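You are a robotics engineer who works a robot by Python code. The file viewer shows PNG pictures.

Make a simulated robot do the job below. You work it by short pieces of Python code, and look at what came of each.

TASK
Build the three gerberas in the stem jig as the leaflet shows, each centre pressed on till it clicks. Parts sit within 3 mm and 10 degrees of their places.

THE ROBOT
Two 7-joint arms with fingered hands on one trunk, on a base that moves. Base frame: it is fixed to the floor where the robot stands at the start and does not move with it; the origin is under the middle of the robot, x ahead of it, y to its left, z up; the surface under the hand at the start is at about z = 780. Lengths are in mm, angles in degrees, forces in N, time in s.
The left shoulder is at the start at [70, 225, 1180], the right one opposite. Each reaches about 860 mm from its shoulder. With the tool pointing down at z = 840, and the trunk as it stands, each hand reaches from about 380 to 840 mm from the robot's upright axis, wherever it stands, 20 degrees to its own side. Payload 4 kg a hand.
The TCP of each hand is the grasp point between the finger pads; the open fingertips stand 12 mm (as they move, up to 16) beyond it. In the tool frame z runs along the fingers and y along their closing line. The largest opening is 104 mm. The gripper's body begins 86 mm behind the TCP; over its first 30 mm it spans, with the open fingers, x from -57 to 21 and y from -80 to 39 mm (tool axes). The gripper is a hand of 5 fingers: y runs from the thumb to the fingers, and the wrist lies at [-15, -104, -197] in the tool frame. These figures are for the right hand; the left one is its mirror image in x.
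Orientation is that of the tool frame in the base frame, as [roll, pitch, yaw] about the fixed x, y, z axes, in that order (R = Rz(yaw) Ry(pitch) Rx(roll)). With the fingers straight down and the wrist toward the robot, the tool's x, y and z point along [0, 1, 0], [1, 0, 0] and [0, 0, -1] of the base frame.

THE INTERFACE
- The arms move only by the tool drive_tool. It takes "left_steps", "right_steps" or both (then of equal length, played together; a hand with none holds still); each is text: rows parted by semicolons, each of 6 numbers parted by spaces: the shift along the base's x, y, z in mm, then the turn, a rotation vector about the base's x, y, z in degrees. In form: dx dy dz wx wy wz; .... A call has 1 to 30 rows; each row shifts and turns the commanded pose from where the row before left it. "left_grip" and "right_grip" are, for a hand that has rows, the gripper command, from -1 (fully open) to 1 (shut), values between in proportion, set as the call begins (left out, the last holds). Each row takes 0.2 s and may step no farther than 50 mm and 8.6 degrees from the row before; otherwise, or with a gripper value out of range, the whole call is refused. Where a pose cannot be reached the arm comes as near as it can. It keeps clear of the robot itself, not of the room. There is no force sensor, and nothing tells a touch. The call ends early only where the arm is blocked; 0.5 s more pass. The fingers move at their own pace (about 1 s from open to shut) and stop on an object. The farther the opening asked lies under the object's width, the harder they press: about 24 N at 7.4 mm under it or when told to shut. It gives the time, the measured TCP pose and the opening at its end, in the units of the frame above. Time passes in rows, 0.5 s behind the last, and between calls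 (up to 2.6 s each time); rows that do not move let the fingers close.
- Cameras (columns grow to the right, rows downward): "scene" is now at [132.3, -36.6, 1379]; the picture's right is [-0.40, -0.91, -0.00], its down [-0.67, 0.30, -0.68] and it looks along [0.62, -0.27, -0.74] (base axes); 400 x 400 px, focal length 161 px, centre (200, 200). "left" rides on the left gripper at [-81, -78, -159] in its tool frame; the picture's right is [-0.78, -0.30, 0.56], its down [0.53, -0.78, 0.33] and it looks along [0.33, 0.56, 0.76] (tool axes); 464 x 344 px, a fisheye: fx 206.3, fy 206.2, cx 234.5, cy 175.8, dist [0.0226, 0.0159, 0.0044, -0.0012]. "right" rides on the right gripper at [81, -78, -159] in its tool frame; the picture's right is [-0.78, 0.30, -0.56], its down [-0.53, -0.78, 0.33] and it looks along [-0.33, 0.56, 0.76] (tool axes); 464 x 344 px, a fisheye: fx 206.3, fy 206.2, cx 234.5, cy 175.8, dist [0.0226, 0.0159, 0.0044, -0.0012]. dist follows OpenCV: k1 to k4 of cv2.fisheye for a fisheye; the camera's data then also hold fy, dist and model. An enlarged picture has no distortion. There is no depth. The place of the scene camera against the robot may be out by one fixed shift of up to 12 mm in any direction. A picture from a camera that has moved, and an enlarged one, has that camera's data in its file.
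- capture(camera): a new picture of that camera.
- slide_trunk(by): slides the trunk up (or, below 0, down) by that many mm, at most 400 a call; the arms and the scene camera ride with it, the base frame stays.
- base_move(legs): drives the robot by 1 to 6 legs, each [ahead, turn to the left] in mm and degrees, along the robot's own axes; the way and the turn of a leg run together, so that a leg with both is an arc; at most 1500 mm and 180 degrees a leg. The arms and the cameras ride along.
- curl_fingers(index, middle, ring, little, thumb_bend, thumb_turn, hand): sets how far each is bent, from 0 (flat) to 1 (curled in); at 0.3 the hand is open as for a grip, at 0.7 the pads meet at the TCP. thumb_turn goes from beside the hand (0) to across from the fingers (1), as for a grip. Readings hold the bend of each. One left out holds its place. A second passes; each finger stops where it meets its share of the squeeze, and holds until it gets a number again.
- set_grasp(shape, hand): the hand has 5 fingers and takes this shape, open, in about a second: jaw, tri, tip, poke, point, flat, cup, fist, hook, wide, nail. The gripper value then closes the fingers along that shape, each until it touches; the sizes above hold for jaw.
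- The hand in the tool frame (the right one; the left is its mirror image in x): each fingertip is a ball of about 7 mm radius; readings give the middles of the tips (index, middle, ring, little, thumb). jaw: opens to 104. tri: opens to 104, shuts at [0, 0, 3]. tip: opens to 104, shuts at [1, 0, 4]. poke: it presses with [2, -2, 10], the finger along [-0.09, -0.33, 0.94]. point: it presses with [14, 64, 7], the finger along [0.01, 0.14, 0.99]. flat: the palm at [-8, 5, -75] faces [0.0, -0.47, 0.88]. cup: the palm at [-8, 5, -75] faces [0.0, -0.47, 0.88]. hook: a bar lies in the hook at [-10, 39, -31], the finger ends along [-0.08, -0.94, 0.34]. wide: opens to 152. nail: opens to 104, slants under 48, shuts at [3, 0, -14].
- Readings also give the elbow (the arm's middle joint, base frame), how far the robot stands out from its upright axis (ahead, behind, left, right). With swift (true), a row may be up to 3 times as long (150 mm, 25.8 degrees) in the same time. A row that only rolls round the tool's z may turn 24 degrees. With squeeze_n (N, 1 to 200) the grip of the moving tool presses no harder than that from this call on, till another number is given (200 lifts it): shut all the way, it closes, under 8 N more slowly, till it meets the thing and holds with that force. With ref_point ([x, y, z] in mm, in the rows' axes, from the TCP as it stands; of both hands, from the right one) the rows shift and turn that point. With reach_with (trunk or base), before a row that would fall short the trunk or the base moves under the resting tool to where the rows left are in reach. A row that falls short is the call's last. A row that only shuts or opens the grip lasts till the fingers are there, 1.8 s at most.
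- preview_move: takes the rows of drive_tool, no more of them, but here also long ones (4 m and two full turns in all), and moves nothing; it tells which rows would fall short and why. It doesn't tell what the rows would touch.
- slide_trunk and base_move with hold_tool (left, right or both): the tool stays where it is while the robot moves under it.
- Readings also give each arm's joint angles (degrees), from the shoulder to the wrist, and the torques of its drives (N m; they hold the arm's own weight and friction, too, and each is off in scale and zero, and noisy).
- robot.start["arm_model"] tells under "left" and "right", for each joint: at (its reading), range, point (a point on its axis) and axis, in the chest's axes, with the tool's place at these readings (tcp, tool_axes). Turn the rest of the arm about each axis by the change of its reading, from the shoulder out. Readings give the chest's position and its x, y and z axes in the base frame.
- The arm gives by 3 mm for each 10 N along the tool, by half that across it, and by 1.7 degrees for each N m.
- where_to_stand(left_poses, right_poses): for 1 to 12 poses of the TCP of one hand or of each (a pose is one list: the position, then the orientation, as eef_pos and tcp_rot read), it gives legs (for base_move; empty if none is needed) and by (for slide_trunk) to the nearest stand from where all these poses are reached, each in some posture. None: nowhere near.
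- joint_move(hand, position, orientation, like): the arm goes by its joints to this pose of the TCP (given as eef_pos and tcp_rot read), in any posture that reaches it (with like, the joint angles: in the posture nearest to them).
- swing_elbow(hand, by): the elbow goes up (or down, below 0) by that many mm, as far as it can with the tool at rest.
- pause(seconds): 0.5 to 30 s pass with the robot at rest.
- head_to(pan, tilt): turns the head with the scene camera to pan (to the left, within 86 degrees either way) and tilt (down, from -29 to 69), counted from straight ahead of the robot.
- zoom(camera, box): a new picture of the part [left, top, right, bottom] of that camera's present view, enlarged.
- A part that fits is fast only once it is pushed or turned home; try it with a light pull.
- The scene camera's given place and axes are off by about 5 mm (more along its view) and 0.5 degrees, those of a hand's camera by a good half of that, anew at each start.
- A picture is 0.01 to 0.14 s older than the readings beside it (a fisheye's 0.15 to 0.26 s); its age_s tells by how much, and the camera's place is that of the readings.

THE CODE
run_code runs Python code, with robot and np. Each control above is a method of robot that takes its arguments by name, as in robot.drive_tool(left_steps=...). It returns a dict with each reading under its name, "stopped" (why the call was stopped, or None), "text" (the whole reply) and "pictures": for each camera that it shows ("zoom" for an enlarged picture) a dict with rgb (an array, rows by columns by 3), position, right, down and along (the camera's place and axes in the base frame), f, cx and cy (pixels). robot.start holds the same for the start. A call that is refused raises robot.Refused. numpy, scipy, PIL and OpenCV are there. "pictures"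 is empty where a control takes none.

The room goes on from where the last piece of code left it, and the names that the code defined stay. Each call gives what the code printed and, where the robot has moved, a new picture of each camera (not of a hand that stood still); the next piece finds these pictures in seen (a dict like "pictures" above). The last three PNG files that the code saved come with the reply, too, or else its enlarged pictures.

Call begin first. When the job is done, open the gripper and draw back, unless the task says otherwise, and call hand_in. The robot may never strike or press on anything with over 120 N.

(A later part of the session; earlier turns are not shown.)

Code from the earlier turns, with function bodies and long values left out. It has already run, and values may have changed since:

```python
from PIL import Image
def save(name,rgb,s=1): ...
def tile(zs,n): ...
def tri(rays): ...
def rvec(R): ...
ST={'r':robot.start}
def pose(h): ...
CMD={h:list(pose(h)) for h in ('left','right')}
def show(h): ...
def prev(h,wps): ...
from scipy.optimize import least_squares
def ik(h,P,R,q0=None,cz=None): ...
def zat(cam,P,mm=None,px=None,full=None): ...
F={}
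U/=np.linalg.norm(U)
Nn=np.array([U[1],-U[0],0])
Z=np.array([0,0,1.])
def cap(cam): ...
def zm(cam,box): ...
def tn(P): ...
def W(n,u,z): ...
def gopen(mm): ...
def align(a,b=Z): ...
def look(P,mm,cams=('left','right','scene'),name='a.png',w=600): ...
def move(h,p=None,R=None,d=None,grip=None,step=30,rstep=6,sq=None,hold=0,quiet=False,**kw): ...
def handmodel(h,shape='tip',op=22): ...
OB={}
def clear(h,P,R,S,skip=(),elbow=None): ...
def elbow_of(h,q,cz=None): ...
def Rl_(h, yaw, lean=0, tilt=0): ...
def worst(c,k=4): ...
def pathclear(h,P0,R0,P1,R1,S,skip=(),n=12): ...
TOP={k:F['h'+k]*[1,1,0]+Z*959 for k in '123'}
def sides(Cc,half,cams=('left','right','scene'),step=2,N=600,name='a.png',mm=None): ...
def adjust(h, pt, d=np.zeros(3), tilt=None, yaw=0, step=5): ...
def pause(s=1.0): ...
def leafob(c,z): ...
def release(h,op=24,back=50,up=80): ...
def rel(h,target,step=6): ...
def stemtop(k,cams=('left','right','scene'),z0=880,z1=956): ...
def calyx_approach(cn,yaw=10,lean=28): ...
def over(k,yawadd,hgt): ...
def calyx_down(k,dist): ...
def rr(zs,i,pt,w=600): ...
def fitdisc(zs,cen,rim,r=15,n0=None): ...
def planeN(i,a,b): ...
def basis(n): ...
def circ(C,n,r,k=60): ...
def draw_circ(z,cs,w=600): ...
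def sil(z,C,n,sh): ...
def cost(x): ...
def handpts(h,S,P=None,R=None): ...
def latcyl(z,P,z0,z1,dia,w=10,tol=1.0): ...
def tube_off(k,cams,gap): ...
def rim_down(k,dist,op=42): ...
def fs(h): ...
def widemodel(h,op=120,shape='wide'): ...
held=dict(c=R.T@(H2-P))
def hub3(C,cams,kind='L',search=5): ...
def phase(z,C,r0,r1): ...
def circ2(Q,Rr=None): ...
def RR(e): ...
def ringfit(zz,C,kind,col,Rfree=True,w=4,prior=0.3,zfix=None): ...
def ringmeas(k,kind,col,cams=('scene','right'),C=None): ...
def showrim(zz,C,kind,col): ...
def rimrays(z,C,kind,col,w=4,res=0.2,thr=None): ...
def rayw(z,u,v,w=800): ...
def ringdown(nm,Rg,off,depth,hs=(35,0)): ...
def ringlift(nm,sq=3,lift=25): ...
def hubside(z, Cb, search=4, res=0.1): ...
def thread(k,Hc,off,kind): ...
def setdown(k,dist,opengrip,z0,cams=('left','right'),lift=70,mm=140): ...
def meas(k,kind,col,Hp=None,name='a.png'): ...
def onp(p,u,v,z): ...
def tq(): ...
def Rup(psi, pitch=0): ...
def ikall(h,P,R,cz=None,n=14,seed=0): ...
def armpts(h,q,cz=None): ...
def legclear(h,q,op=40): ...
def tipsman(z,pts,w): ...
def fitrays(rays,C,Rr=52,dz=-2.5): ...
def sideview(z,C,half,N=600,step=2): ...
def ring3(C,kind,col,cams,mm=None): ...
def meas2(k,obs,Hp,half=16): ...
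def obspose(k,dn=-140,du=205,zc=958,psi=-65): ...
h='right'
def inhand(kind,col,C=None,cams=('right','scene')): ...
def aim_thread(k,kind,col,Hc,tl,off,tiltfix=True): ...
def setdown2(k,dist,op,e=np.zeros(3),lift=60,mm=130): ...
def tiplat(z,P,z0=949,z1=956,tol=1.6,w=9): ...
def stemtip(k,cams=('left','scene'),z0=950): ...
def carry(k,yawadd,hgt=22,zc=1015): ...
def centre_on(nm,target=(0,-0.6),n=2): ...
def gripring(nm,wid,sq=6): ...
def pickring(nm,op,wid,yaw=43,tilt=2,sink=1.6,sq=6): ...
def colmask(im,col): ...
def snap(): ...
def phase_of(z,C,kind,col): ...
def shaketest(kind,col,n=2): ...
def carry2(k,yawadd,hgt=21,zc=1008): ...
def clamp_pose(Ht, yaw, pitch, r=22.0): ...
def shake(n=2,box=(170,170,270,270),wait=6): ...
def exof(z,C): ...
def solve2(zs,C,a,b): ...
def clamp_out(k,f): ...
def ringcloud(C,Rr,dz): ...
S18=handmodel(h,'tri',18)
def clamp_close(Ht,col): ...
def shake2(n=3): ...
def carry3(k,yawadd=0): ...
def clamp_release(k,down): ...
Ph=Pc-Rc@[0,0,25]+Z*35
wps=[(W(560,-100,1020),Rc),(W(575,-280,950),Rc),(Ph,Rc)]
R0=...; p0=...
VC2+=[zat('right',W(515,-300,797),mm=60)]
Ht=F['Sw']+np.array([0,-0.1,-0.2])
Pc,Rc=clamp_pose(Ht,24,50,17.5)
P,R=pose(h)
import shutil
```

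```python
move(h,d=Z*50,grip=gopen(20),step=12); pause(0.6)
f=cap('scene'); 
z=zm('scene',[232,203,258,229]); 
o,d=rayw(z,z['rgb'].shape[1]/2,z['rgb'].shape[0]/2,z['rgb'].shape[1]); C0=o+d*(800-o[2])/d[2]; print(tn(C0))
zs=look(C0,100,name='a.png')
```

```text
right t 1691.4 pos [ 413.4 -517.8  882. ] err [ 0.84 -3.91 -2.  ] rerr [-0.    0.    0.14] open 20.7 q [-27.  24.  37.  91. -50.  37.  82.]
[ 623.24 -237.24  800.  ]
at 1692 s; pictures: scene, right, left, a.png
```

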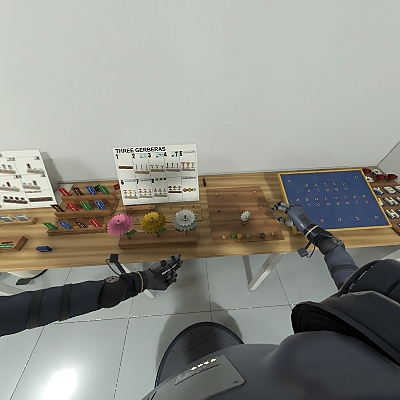

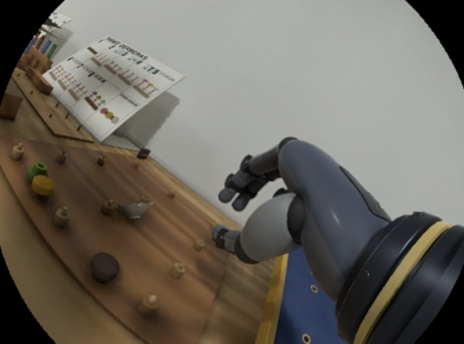

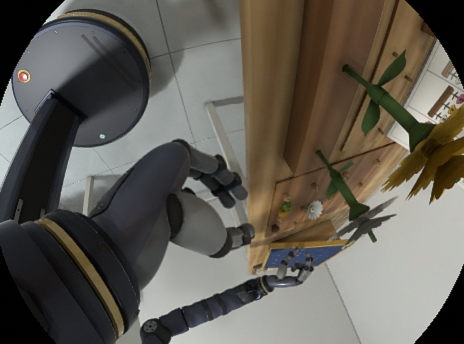

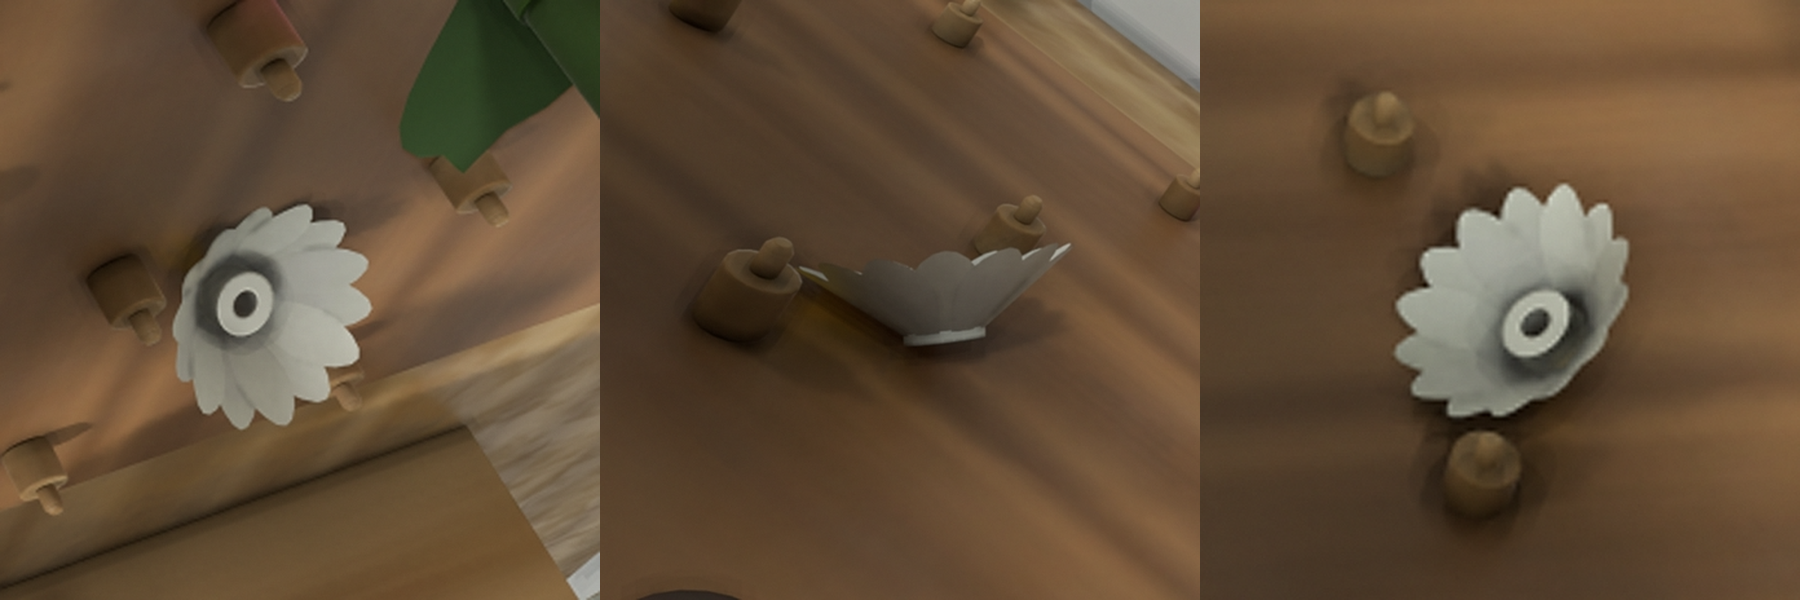

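```python
def posefit(rays,cents,C,n0,Rr=28,dz=9.9):
    O=np.array([r[0] for r in rays]); Dd=np.array([r[1] for r in rays])
    def f(x):
        nn=n0+np.r_[x[3:5]/50,0]; nn=nn/np.linalg.norm(nn); Ht=C+x[:3]; cc=Ht+nn*dz
        # distance from each ray to the rim circle
        a=np.cross(nn,[1,0,0]); a/=np.linalg.norm(a); b=np.cross(nn,a); th=np.linspace(0,2*np.pi,1441)
        Q=cc+Rr*(np.cos(th)[:,None]*a+np.sin(th)[:,None]*b)
        res=[np.linalg.norm(np.cross(Q-o,d),axis=1).min() for o,d in zip(O,Dd)]
        for (o,d),s in cents: res+=list(2*np.cross(Ht+nn*s-o,d))
        return np.array(res)
    s=least_squares(f,np.zeros(5),loss='soft_l1',f_scale=0.5,diff_step=None,x_scale=1.0,jac='3-point'); x=s.x
    nn=n0+np.r_[x[3:5]/50,0]; return C+x[:3],nn/np.linalg.norm(nn),np.round(s.fun,1)
rays=tipsman(zs[0],[(308,205),(344,223),(367,262),(371,311),(358,362),(327,400),(287,425),(243,429),(207,414),(183,382)],600)
rays+=tipsman(zs[2],[(365,183),(317,187),(267,211),(223,252),(196,303),(196,355),(211,396),(248,414),(405,204),(428,239)],600)
rays+=tipsman(zs[1],[(198,267),(472,243),(347,252),(284,261),(404,250)],600)
cents=[(rayw(zs[0],245,303,600),0),(rayw(zs[2],335,324,600),0),(rayw(zs[1],345,339,600),-9)]
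Hi=tri([c[0] for c in cents[:2]])[0]; print(tn(Hi))
n0=0.2*Nn+0.65*U+0.73*Z
Hw,nw,res=posefit(rays,cents,Hi,n0); print(tn(Hw),tn(nw),res)
print('tilt',np.degrees(np.arccos(nw[2])),'heading',np.degrees(np.arctan2(nw@U,nw@Nn)))
```

```text
[ 616.51 -243.43  798.73]
[ 616.85 -243.3   799.12] [0.08 0.66 0.75] [ 0.1  0.6  1.5  1.5  0.6  0.6  0.2  0.2  0.   0.1  0.7  0.4  0.1  0.2  0.3  0.5  0.3  0.9  0.   0.2  0.   0.1  0.3  0.   0.2  1.5  0.7 -2.  -0.1 -0.5  0.3
 -0.1 -0.9 -0.2]
tilt 41.338285702424805 heading 82.97264072801315
at 1692 s; pictures: none, as the robot has not moved
```

```python
OB.pop('Sw',None)
Q=align(nw); print(Q@Z,nw)
def clamp_tilted(Hw,nw,yaw,pitch=50,r=17.5):
    Q=align(nw); P,R=clamp_pose(Hw,yaw,pitch,r); return Hw+Q@(P-Hw),Q@R
S16=handmodel(h,'tri',16)
for yaw in (55,65,75,83):
    Pc,Rc=clamp_tilted(Hw,nw,yaw)
    q=ik(h,Pc,Rc,q0=ST['r'][h+'_joint angles'])[0]
    print(yaw,tn(Pc),np.round(q),worst(clear(h,Pc,Rc,S16,elbow=elbow_of(h,q)),3))
for yaw in (35,50,65,83):
    Rn=Rl_(h,yaw,0,50); Pn=TOP['3']*[1,1,0]+Z*960-Rn@[0,8,16.5]
    q=ik(h,Pn,Rn,q0=[-6,35,-3,118,5,-21,29])[0]
    print(yaw,np.round(q),worst(clear(h,Pn,Rn,S16,elbow=elbow_of(h,q)),5))
z=zs[2]; 
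# petal phase as it lies
a_=Q@U; b_=Q@Nn
ang=[]
for o,d in rays[:20]:
    cc=Hw+nw*9.9; X=o+d*((cc-o)@nw)/(d@nw); ang.append(np.degrees(np.arctan2((X-cc)@a_,(X-cc)@b_))-90)
v=np.exp(1j*np.radians(np.array(ang)*14)).mean(); print('phase',np.degrees(np.angle(v))/14,abs(v))
```

```text
[0.3  0.59 0.75] [0.3  0.59 0.75]
55 [ 606.27 -252.67  813.73] [ 18.  77. -57.  89. -22.  11.  65.] [('table', 15.9), ('pegs', 44.9), ('centres', 54.0)]
65 [ 609.32 -254.07  814.63] [ 24.  74. -57.  80. -38.  28.  80.] [('table', 17.1), ('pegs', 42.9), ('centres', 63.8)]
75 [ 612.61 -255.07  815.14] [ 31.  69. -58.  70. -43.  45.  82.] [('table', 17.9), ('pegs', 40.9), ('centres', 73.3)]
83 [ 615.34 -255.55  815.27] [ 39.  65. -63.  59. -44.  58.  81.] [('table', 18.0), ('pegs', 39.4), ('centres', 80.1)]
35 [ -3.  41. -36. 125. -46. -34.  76.] [('M3', -0.4), ('stem3', 8.4), ('L3', 15.7), ('cal3', 22.3), ('leaf3', 73.4)]
50 [ -5.  44. -26. 121. -22. -11.  58.] [('M3', -0.4), ('stem3', 8.5), ('L3', 15.5), ('cal3', 22.7), ('leaf3', 72.0)]
65 [ 13.  59. -44. 113.  35.   9.  15.] [('M3', -0.3), ('stem3', 8.8), ('L3', 15.4), ('cal3', 23.1), ('leaf3', 70.7)]
83 [ 27.  60. -53.  99. -11.  31.  65.] [('M3', -0.6), ('stem3', 9.2), ('L3', 15.3), ('cal3', 23.6), ('leaf3', 69.8)]
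phase -4.6240871286630805 0.837300908349178
at 1692 s; pictures: none, as the robot has not moved
```

```python
Pc,Rc=clamp_tilted(Hw,nw,65)
Rfin=Rl_(h,44,0,50)
wps=[(Pc-Rc@[0,0,100],Rc),(Pc-Rc@[0,0,40],Rc)]
prev(h,wps+[(Pc,Rc),(Pc+Z*40,Rc),(W(620,-150,950),Rfin),(W(600,-60,1005),Rfin),(TOP['3']*[1,1,0]+Z*1000-Rfin@[0,8,16.5],Rfin)])
print(pathclear(h,*CMD[h],*wps[0],S16))
move(h,*wps[0],step=15,rstep=4,grip=gopen(16)); move(h,*wps[1],step=12); pause(0.5)
rel(h,wps[1][0]); fs(h)
zs=look(Hw+Z*10,100,name='a.png')
```

```text
every row is in reach
right fingertips at the last pose, as now bent (base frame): [[507.0, -132.0, 1015.0], [514.0, -147.0, 1015.0], [465.0, -186.0, 1034.0], [464.0, -199.0, 1038.0], [489.0, -149.0, 989.0]]
[('pegs', 64.5), ('board', 70.7), ('centres', 71.7), ('table', 78.4), ('legs', 138.2)]
right t 1695.3 pos [ 459.8 -452.   909.5] err [ 1.81 -3.59 -1.52] rerr [-0.03  0.23 -0.48] open 17.7 q [-24.  74.   8.  96. -66.  40. 107.]
right t 1696.7 pos [ 475.3 -453.8  852.2] err [ 1.34 -5.45 -0.98] rerr [ 0.06  0.03 -0.44] open 17.7 q [ -7.  66.  -8.  87. -70.  42. 102.]
right miss [-0.24  0.17  0.32]
tri [0.64, 0.64, 0.95, 0.96, 0.63, 1.0] [  8.4  14.6   4.2  -9.1  14.8   4.2 -24.5  -7.  -55.2 -38.   -7.9 -61.5   1.1 -15.6   3.5] 17.7
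at 1698 s; pictures: scene, right, left, a.png
```

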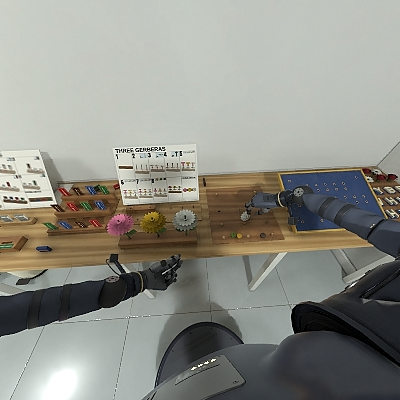

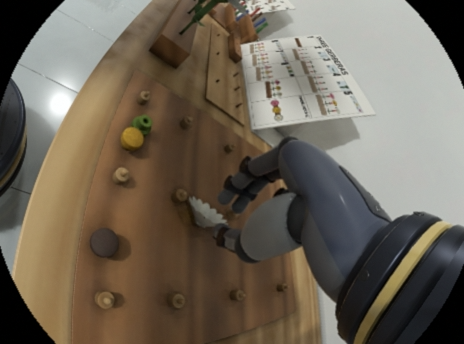

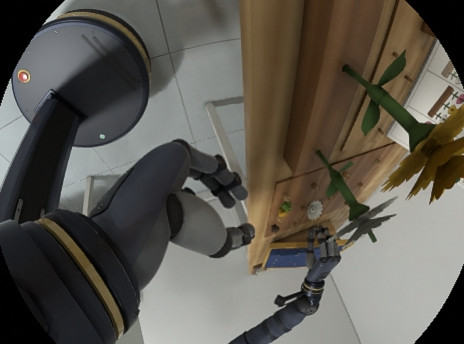

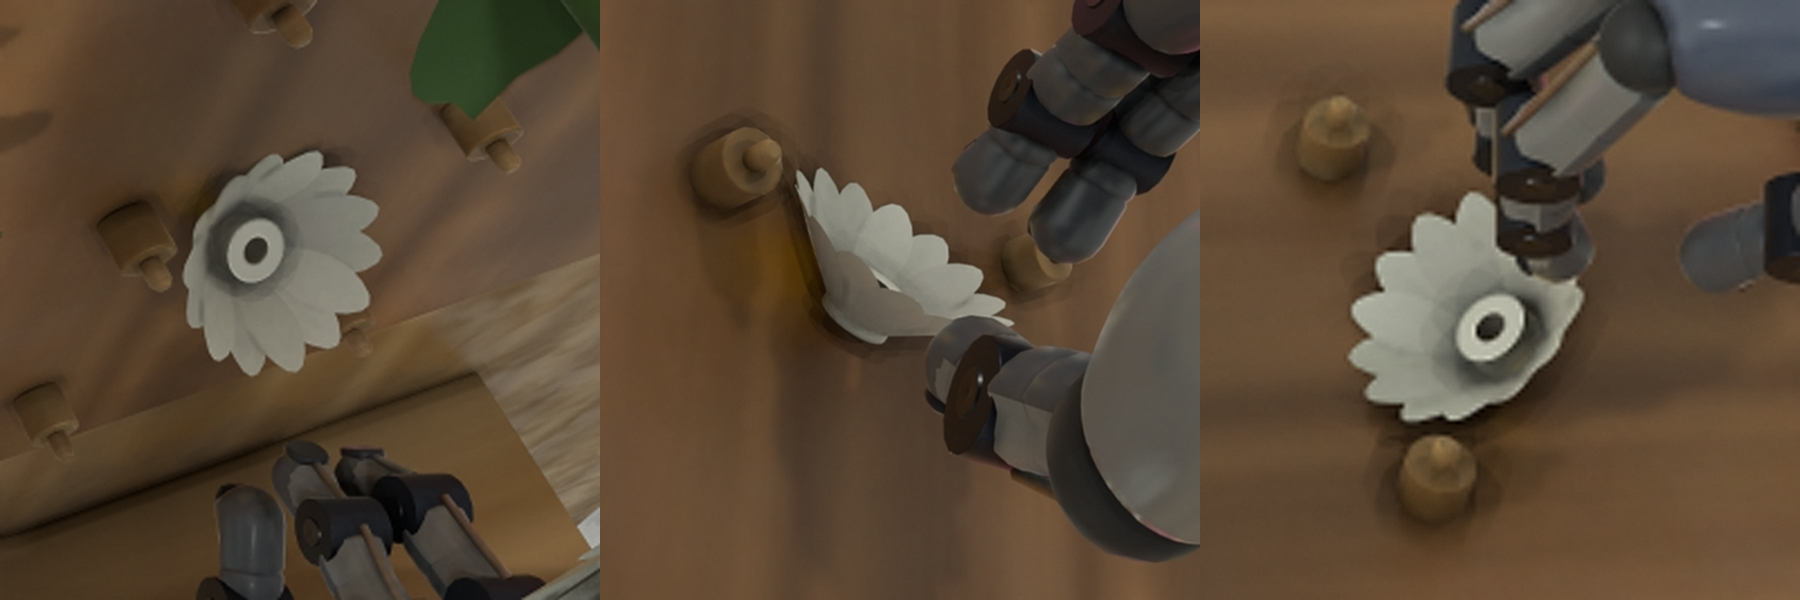

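```python
VC2+=[zat('right',W(515,-176,797),mm=80),zat('right',W(515,-300,797),mm=60)]
rays2=tipsman(zs[1],[(196,170),(221,168),(256,182),(301,204),(344,238),(382,269),(405,301),(413,324)],600)
Hw2,nw2,res=posefit(rays[10:20]+rays[20:]+rays2,cents[1:],Hw,nw); print(tn(Hw2),tn(nw2),res)
Pc,Rc2=clamp_tilted(Hw2,nw2,65)
print(rvec(Rc2@Rc.T)); Rc=Rc2
move(h,R=Rc,quiet=True); rel(h,Pc-Rc@[0,0,20],step=4); rel(h,Pc-Rc@[0,0,6],step=3); rel(h,Pc,step=2)
P,R=pose(h); print(R.T@(Hw2-P)); tq()
zs=look(Hw2,80,name='a.png')
```

```text
[ 617.08 -243.24  799.25] [0.09 0.66 0.75] [ 0.5  0.2  0.1  0.   0.2  0.5  0.4  0.6  0.2  0.2  0.2  0.1  0.3  0.3  0.1  1.5  0.6  0.1  0.2  0.5  0.1  0.8  1.3  0.  -0.   0.1 -0.1 -0.5 -0.2]
[ 0.13  0.32 -0.13]
right miss [0.44 0.26 0.59]
right miss [-1.41  1.67  0.5 ]
right miss [ 0.42 -0.34 -1.1 ]
[ 0.43 10.12 16.7 ]
[ 5.47  8.92  4.59  5.32  0.44 -0.2   0.09] [ 485.2 -448.8  813.7] [  8.4  14.6   4.2   1.1 -15.6   3.5]
at 1705 s; pictures: scene, right, a.png
```

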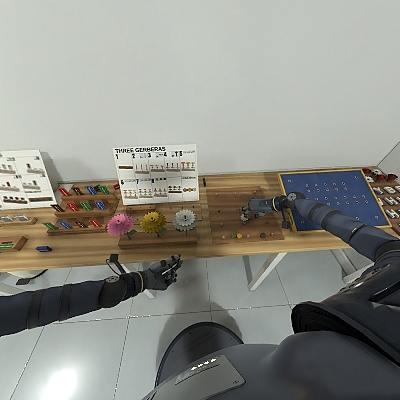

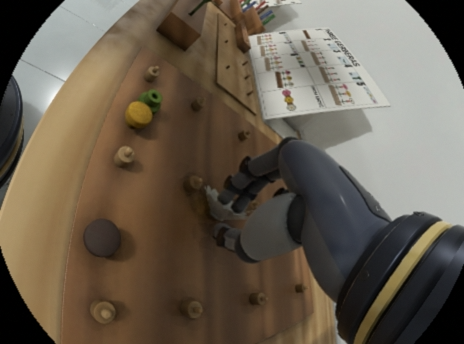

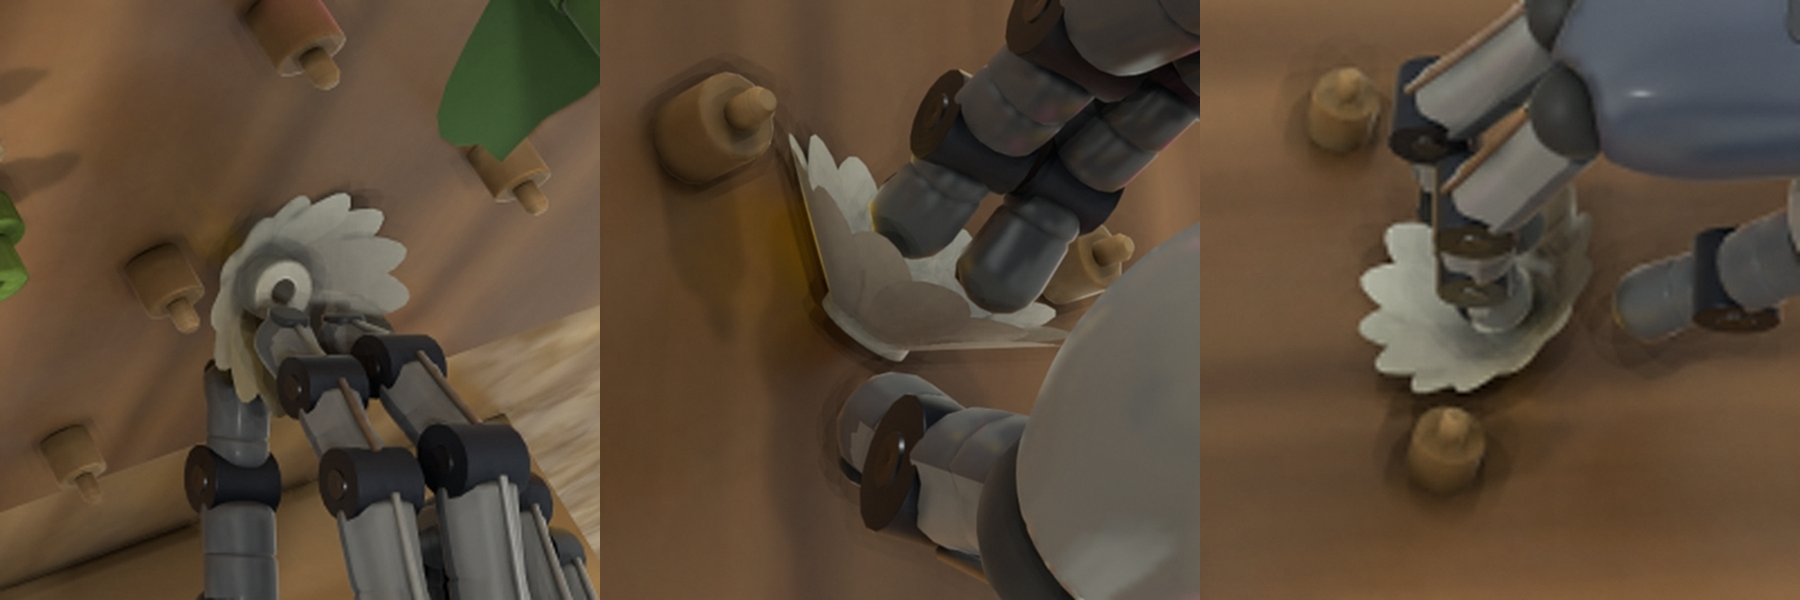

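```python
move(h,d=R@[0.5,1.3,-0.3],step=1,quiet=True); pause(0.4)
move(h,grip=1,sq=2.5,hold=8,quiet=True); pause(0.6); fs(h); tq()
ims=[]
def snap():
    P,R=pose(h); z=zat(h,P+R@[0,8,16],mm=80); ims.append(np.array(Image.fromarray(z['rgb']).resize((450,450)))); fs(h)
snap()
move(h,d=Z*20,step=4,quiet=True); pause(0.5); snap()
save('a.png',tile(ims,2))
P,R=pose(h); zs=look(P+R@[0,8,16],80,name='b.png')
```

```text
tri [0.7, 0.71, 0.98, 0.99, 0.69, 1.0] [  8.1   7.7   3.9  -8.9   5.6   4.  -25.1  -5.8 -60.1 -35.7  -6.2 -66.1  -0.3  -8.9   2.8] 0.0
[ 6.08  8.76  4.45  4.91  0.44 -0.3   0.06] [ 485.5 -447.8  815.6] [ 8.1  7.7  3.9 -0.3 -8.9  2.8]
tri [0.7, 0.71, 0.98, 0.99, 0.69, 1.0] [  8.1   7.7   3.9  -8.9   5.6   4.  -25.1  -5.8 -60.1 -35.7  -6.2 -66.1  -0.3  -8.9   2.8] 0.0
tri [0.69, 0.71, 0.98, 0.99, 0.69, 1.0] [  8.1   7.7   3.9  -8.9   5.6   4.  -25.1  -5.8 -60.1 -35.7  -6.2 -66.1  -0.3  -8.9   2.8] 0.0
at 1711 s; pictures: scene, right, a.png, b.png
```

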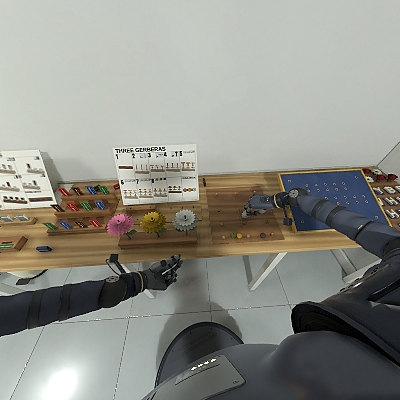

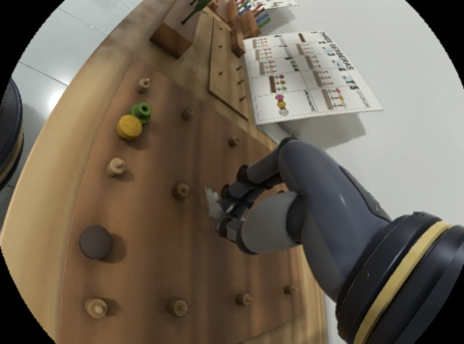

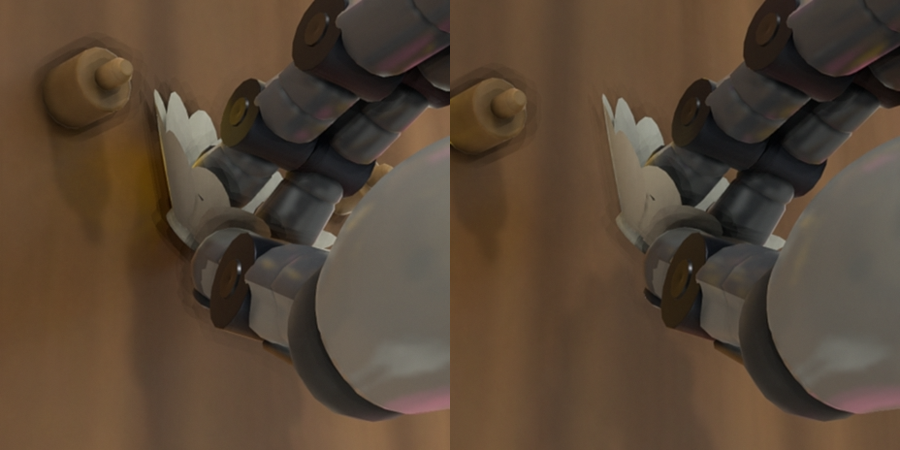

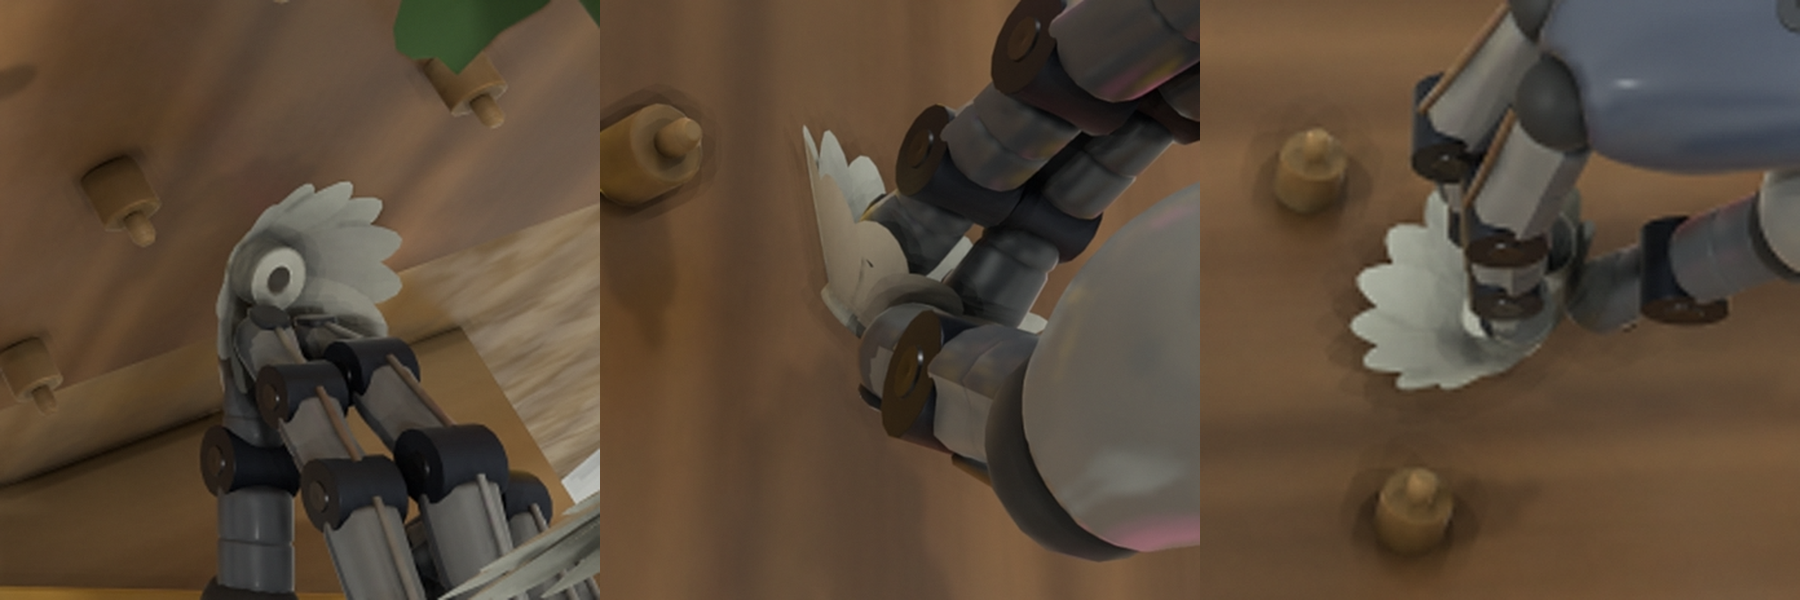

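```python
held['c']=np.array([0.5,8.5,16.5]); k='3'
def stillheld():
    tp=np.array(ST['r'][h+'_fingertips']); g=tp[:2,1].mean()-tp[4,1]
    if g<12: fs(h); raise RuntimeError('lost?')
move(h,d=Z*20,step=8,quiet=True)
move(h,W(640,-170,930),Rfin,step=8,rstep=3); stillheld()
move(h,W(610,-50,1002),Rfin,step=11); stillheld()
move(h,TOP[k]*[1,1,0]+Z*1000-Rfin@held['c'],Rfin,step=11); stillheld()
rel(h,TOP[k]*[1,1,0]+Z*979-Rfin@held['c']); show(h); fs(h)
zs=sides(TOP[k]+Z*10,36,N=600,step=4,cams=('left','right','scene'))
```

```text
right t 1715.5 pos [ 543.5 -383.9  928.7] err [ 1.14 -3.97 -1.3 ] rerr [-0.09 -0.04  0.04] open 0.0 q [-10.  39.  11.  92. -52.  31.  91.]
right t 1718.8 pos [ 554.6 -261.3 1000.8] err [-0.9  -4.36 -1.2 ] rerr [-0.22  0.01  0.04] open 0.0 q [  1.  61. -23. 114. -54.  -8. 109.]
right t 1721.6 pos [ 497.5 -144.5 1004.4] err [ 1.31 -3.86  0.31] rerr [-0.18 -0.08  0.04] open 0.0 q [ 12.  58. -47. 129. -42. -33.  89.]
right miss [-0.55 -0.8  -1.19]
right t 1723.5 pos [ 495.4 -141.2  981.9] err [ 0.52 -4.42 -0.89] rerr [-0.22  0.01  0.04] open 0.0 q [  9.  55. -46. 126. -47. -31.  91.]
tri [0.7, 0.7, 0.98, 0.99, 0.7, 1.0] [  8.9   7.2   4.   -7.8   4.7   5.4 -25.1  -5.8 -60.1 -35.7  -6.2 -66.1  -0.3  -8.9   2.8] 0.0
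left ex [-0.81 -0.59] elev -2 dist 263
right ex [ 0.36 -0.93] elev 16 dist 209
scene ex [ 0.11 -0.99] elev 52 dist 616
at 1723 s; pictures: scene, right, left, a.png
```

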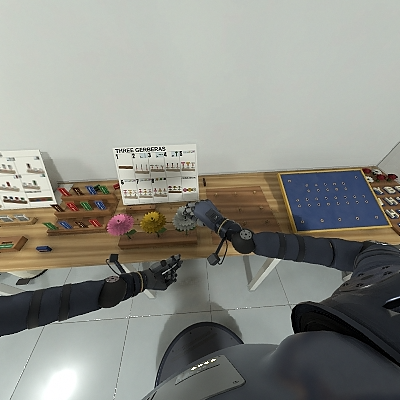

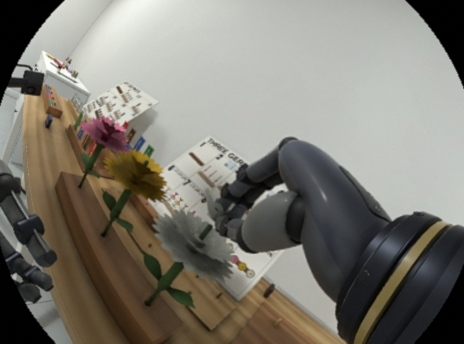

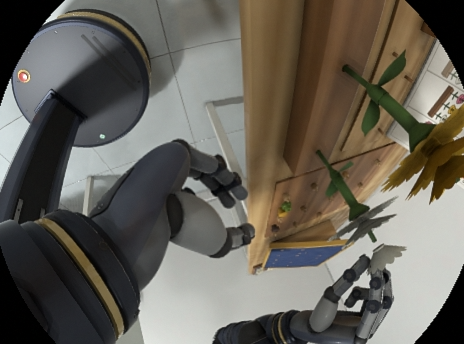

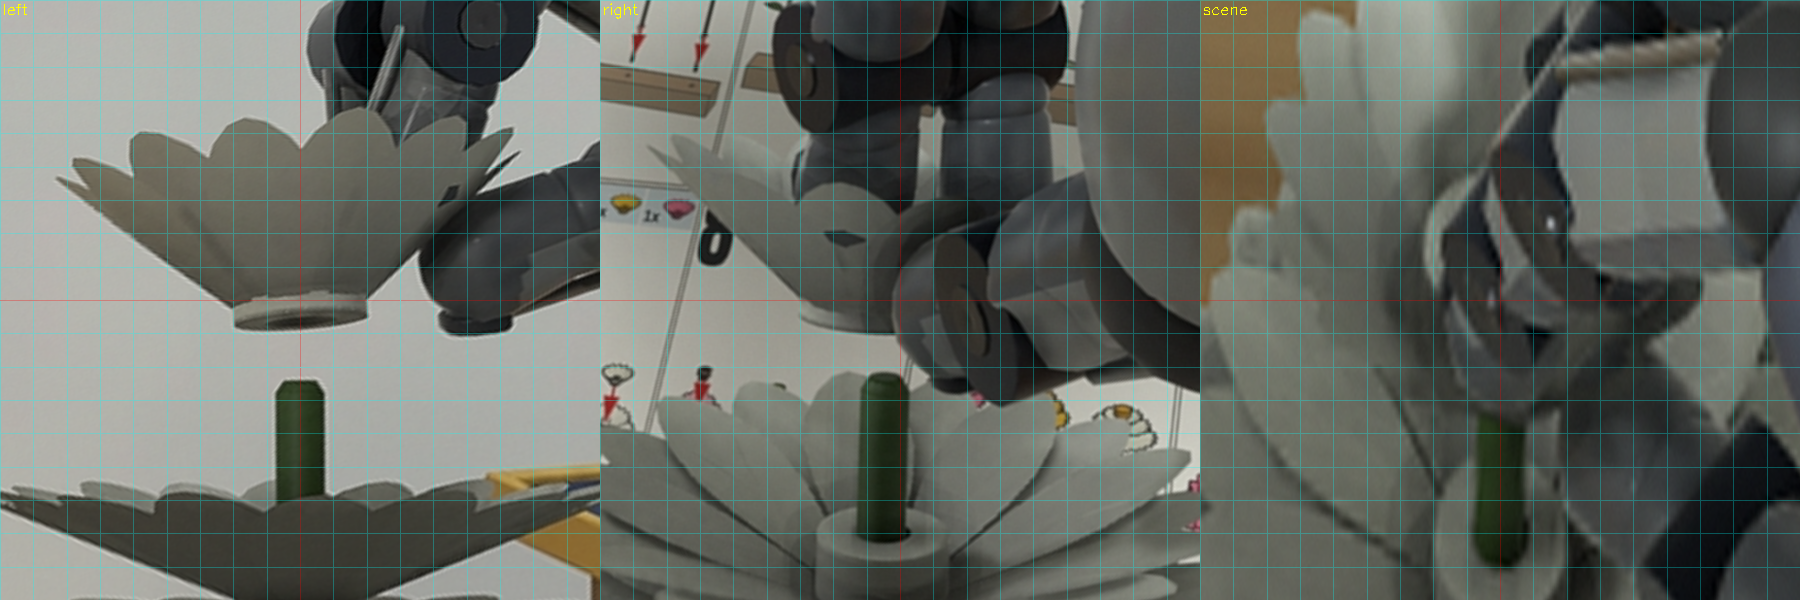

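```python
off=solve2(zs,TOP[k],0.0,-2.4); print(tn(off))
Hb=TOP[k]*[1,1,0]+off+Z*966.6
tl=0.11*Nn-0.028*U
adjust(h,Hb,d=-off-Z*2.5,tilt=tl*0.8,step=2); show(h); fs(h)
zs2=sides(TOP[k]+Z*3,15,N=600,step=1,cams=('left','right'),name='b.png')
```

```text
[-1.46  2.01  0.  ]
right t 1725.3 pos [ 494.9 -141.9  979.3] err [ 0.46 -3.5  -0.25] rerr [-0.19 -0.05  0.04] open 0.0 q [  7.  54. -46. 125. -56. -30.  93.]
tri [0.7, 0.7, 0.98, 0.99, 0.7, 1.0] [  8.9   7.2   4.   -8.4   5.3   4.1 -25.1  -5.8 -60.1 -35.7  -6.2 -66.1  -0.3  -8.9   2.8] 0.0
left ex [-0.81 -0.59] elev -0 dist 263
right ex [ 0.37 -0.93] elev 13 dist 210
at 1725 s; pictures: scene, right, left, b.png
```

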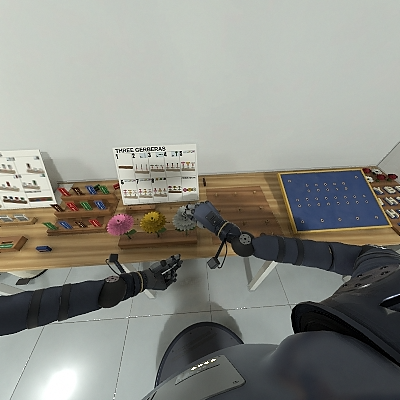

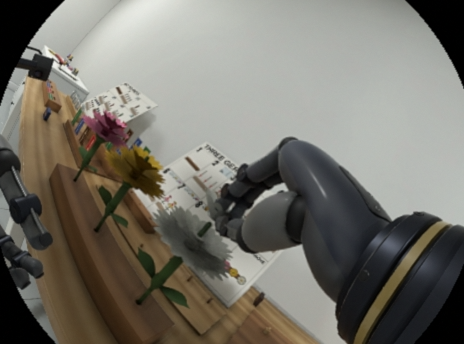

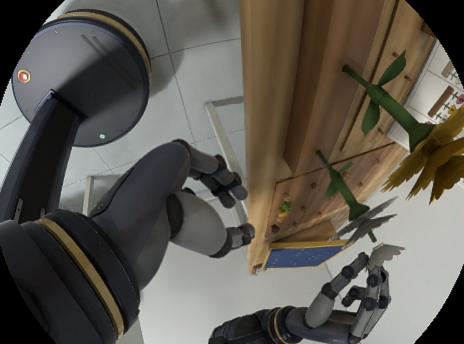

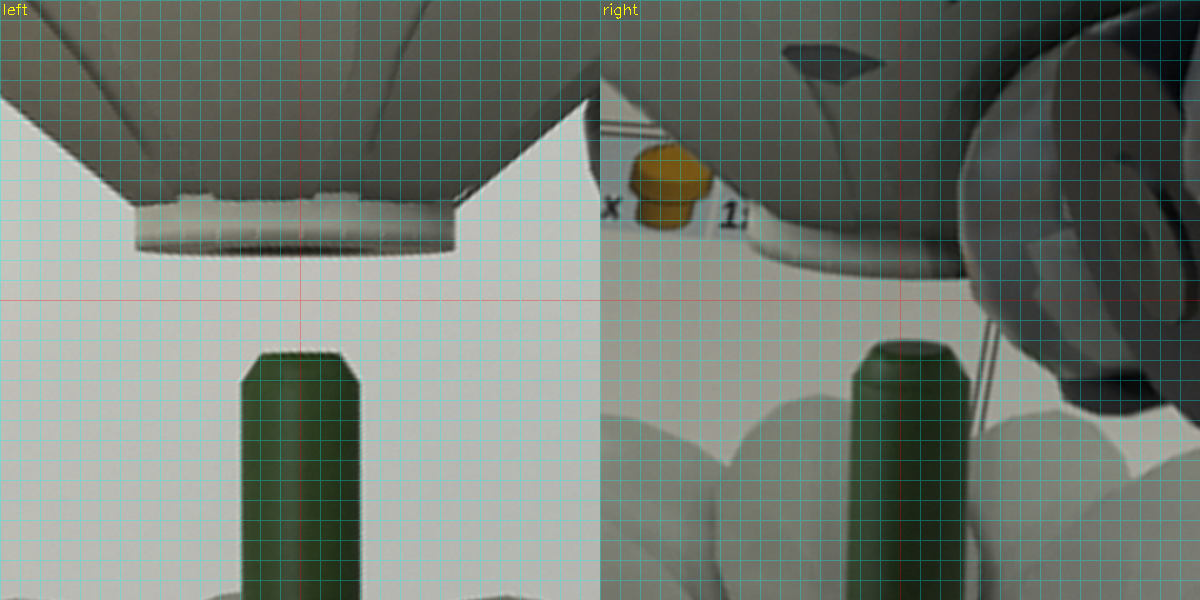

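```python
off=solve2(zs2,TOP[k],-0.25,-0.2); tq()
move(h,d=-off-Z*3.5,step=2,quiet=True); move(h,d=-Z*7,step=1.5,quiet=True); pause(0.5); tq(); fs(h)
zs=sides(TOP[k]+Z*0,36,N=600,step=4,cams=('left','right'))
```

```text
[ 5.46  4.    3.31  8.12 -0.4  -0.05  0.1 ] [ 494.9 -141.9  979.3] [ 8.9  7.2  4.  -0.3 -8.9  2.8]
[ 5.61  4.33  3.4   8.29 -0.39 -0.07  0.05] [ 495.1 -142.7  968.6] [ 8.9  7.2  4.  -0.3 -8.9  2.8]
tri [0.7, 0.7, 0.98, 0.99, 0.7, 1.0] [  8.9   7.2   4.   -8.4   5.3   4.1 -25.1  -5.8 -60.1 -35.7  -6.2 -66.1  -0.3  -8.9   2.8] 0.0
left ex [-0.81 -0.59] elev 0 dist 263
right ex [ 0.37 -0.93] elev 11 dist 210
at 1728 s; pictures: scene, right, left, a.png
```

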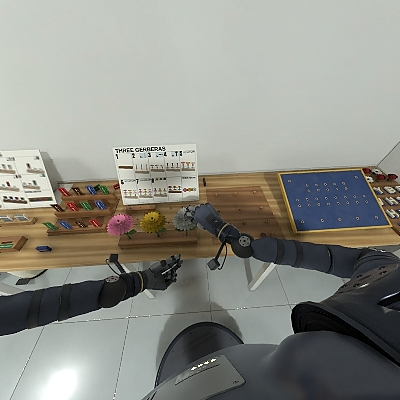

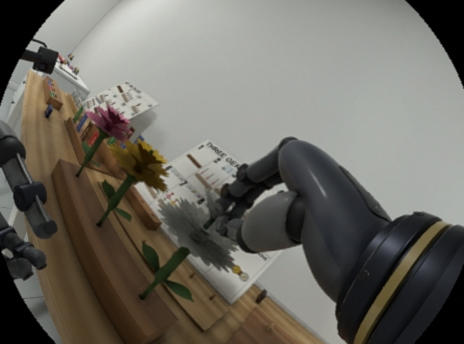

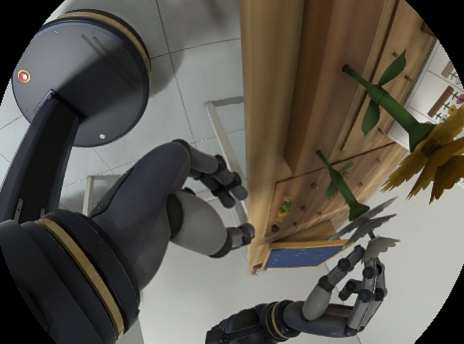

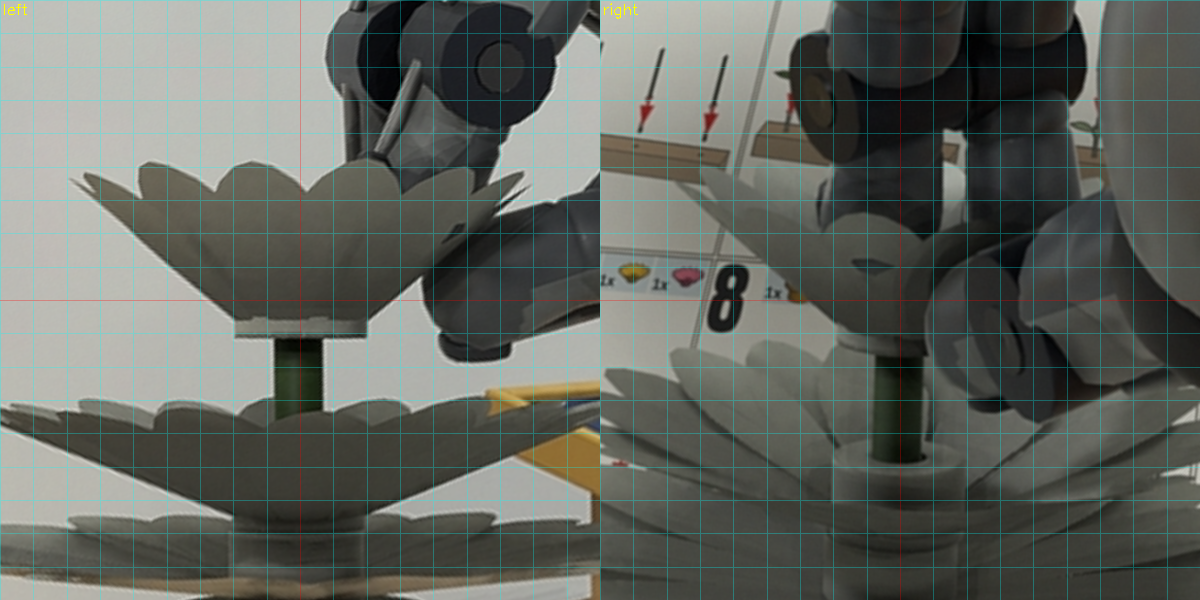

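```python
f=clamp_release(k,6.5)
clamp_out(k,f)
```

```text
[ 5.26  3.82  3.14  8.54 -0.36 -0.16  0.09] [ 494.7 -142.2  961.9] [ 8.9  7.2  4.  -0.3 -8.9  2.8]
tri [0.64, 0.64, 0.95, 0.96, 0.65, 1.0] [  8.7  15.4   3.8  -8.5  15.5   4.4 -25.2  -7.1 -54.8 -37.   -8.  -62.5   0.2 -16.4   3. ] 14.2
[ 5.38  3.88  3.27  8.66 -0.37 -0.1   0.06] [ 494.9 -141.1  964.2] [  8.7  15.4   3.8   0.2 -16.4   3. ]
left ex [-0.81 -0.59] elev 1 dist 263
right ex [ 0.37 -0.93] elev 11 dist 210
right t 1737.1 pos [ 454.1 -157.4 1024.3] err [ 1.55 -3.53  0.98] rerr [-0.09 -0.01  0.14] open 14.2 q [  1.  64. -42. 137. -52. -36.  92.]
left ex [-0.81 -0.59] elev 2 dist 263
right ex [ 0.42 -0.91] elev 23 dist 269
scene ex [ 0.11 -0.99] elev 53 dist 632
at 1737 s; pictures: scene, right, left, c.png, a.png, b.png
```

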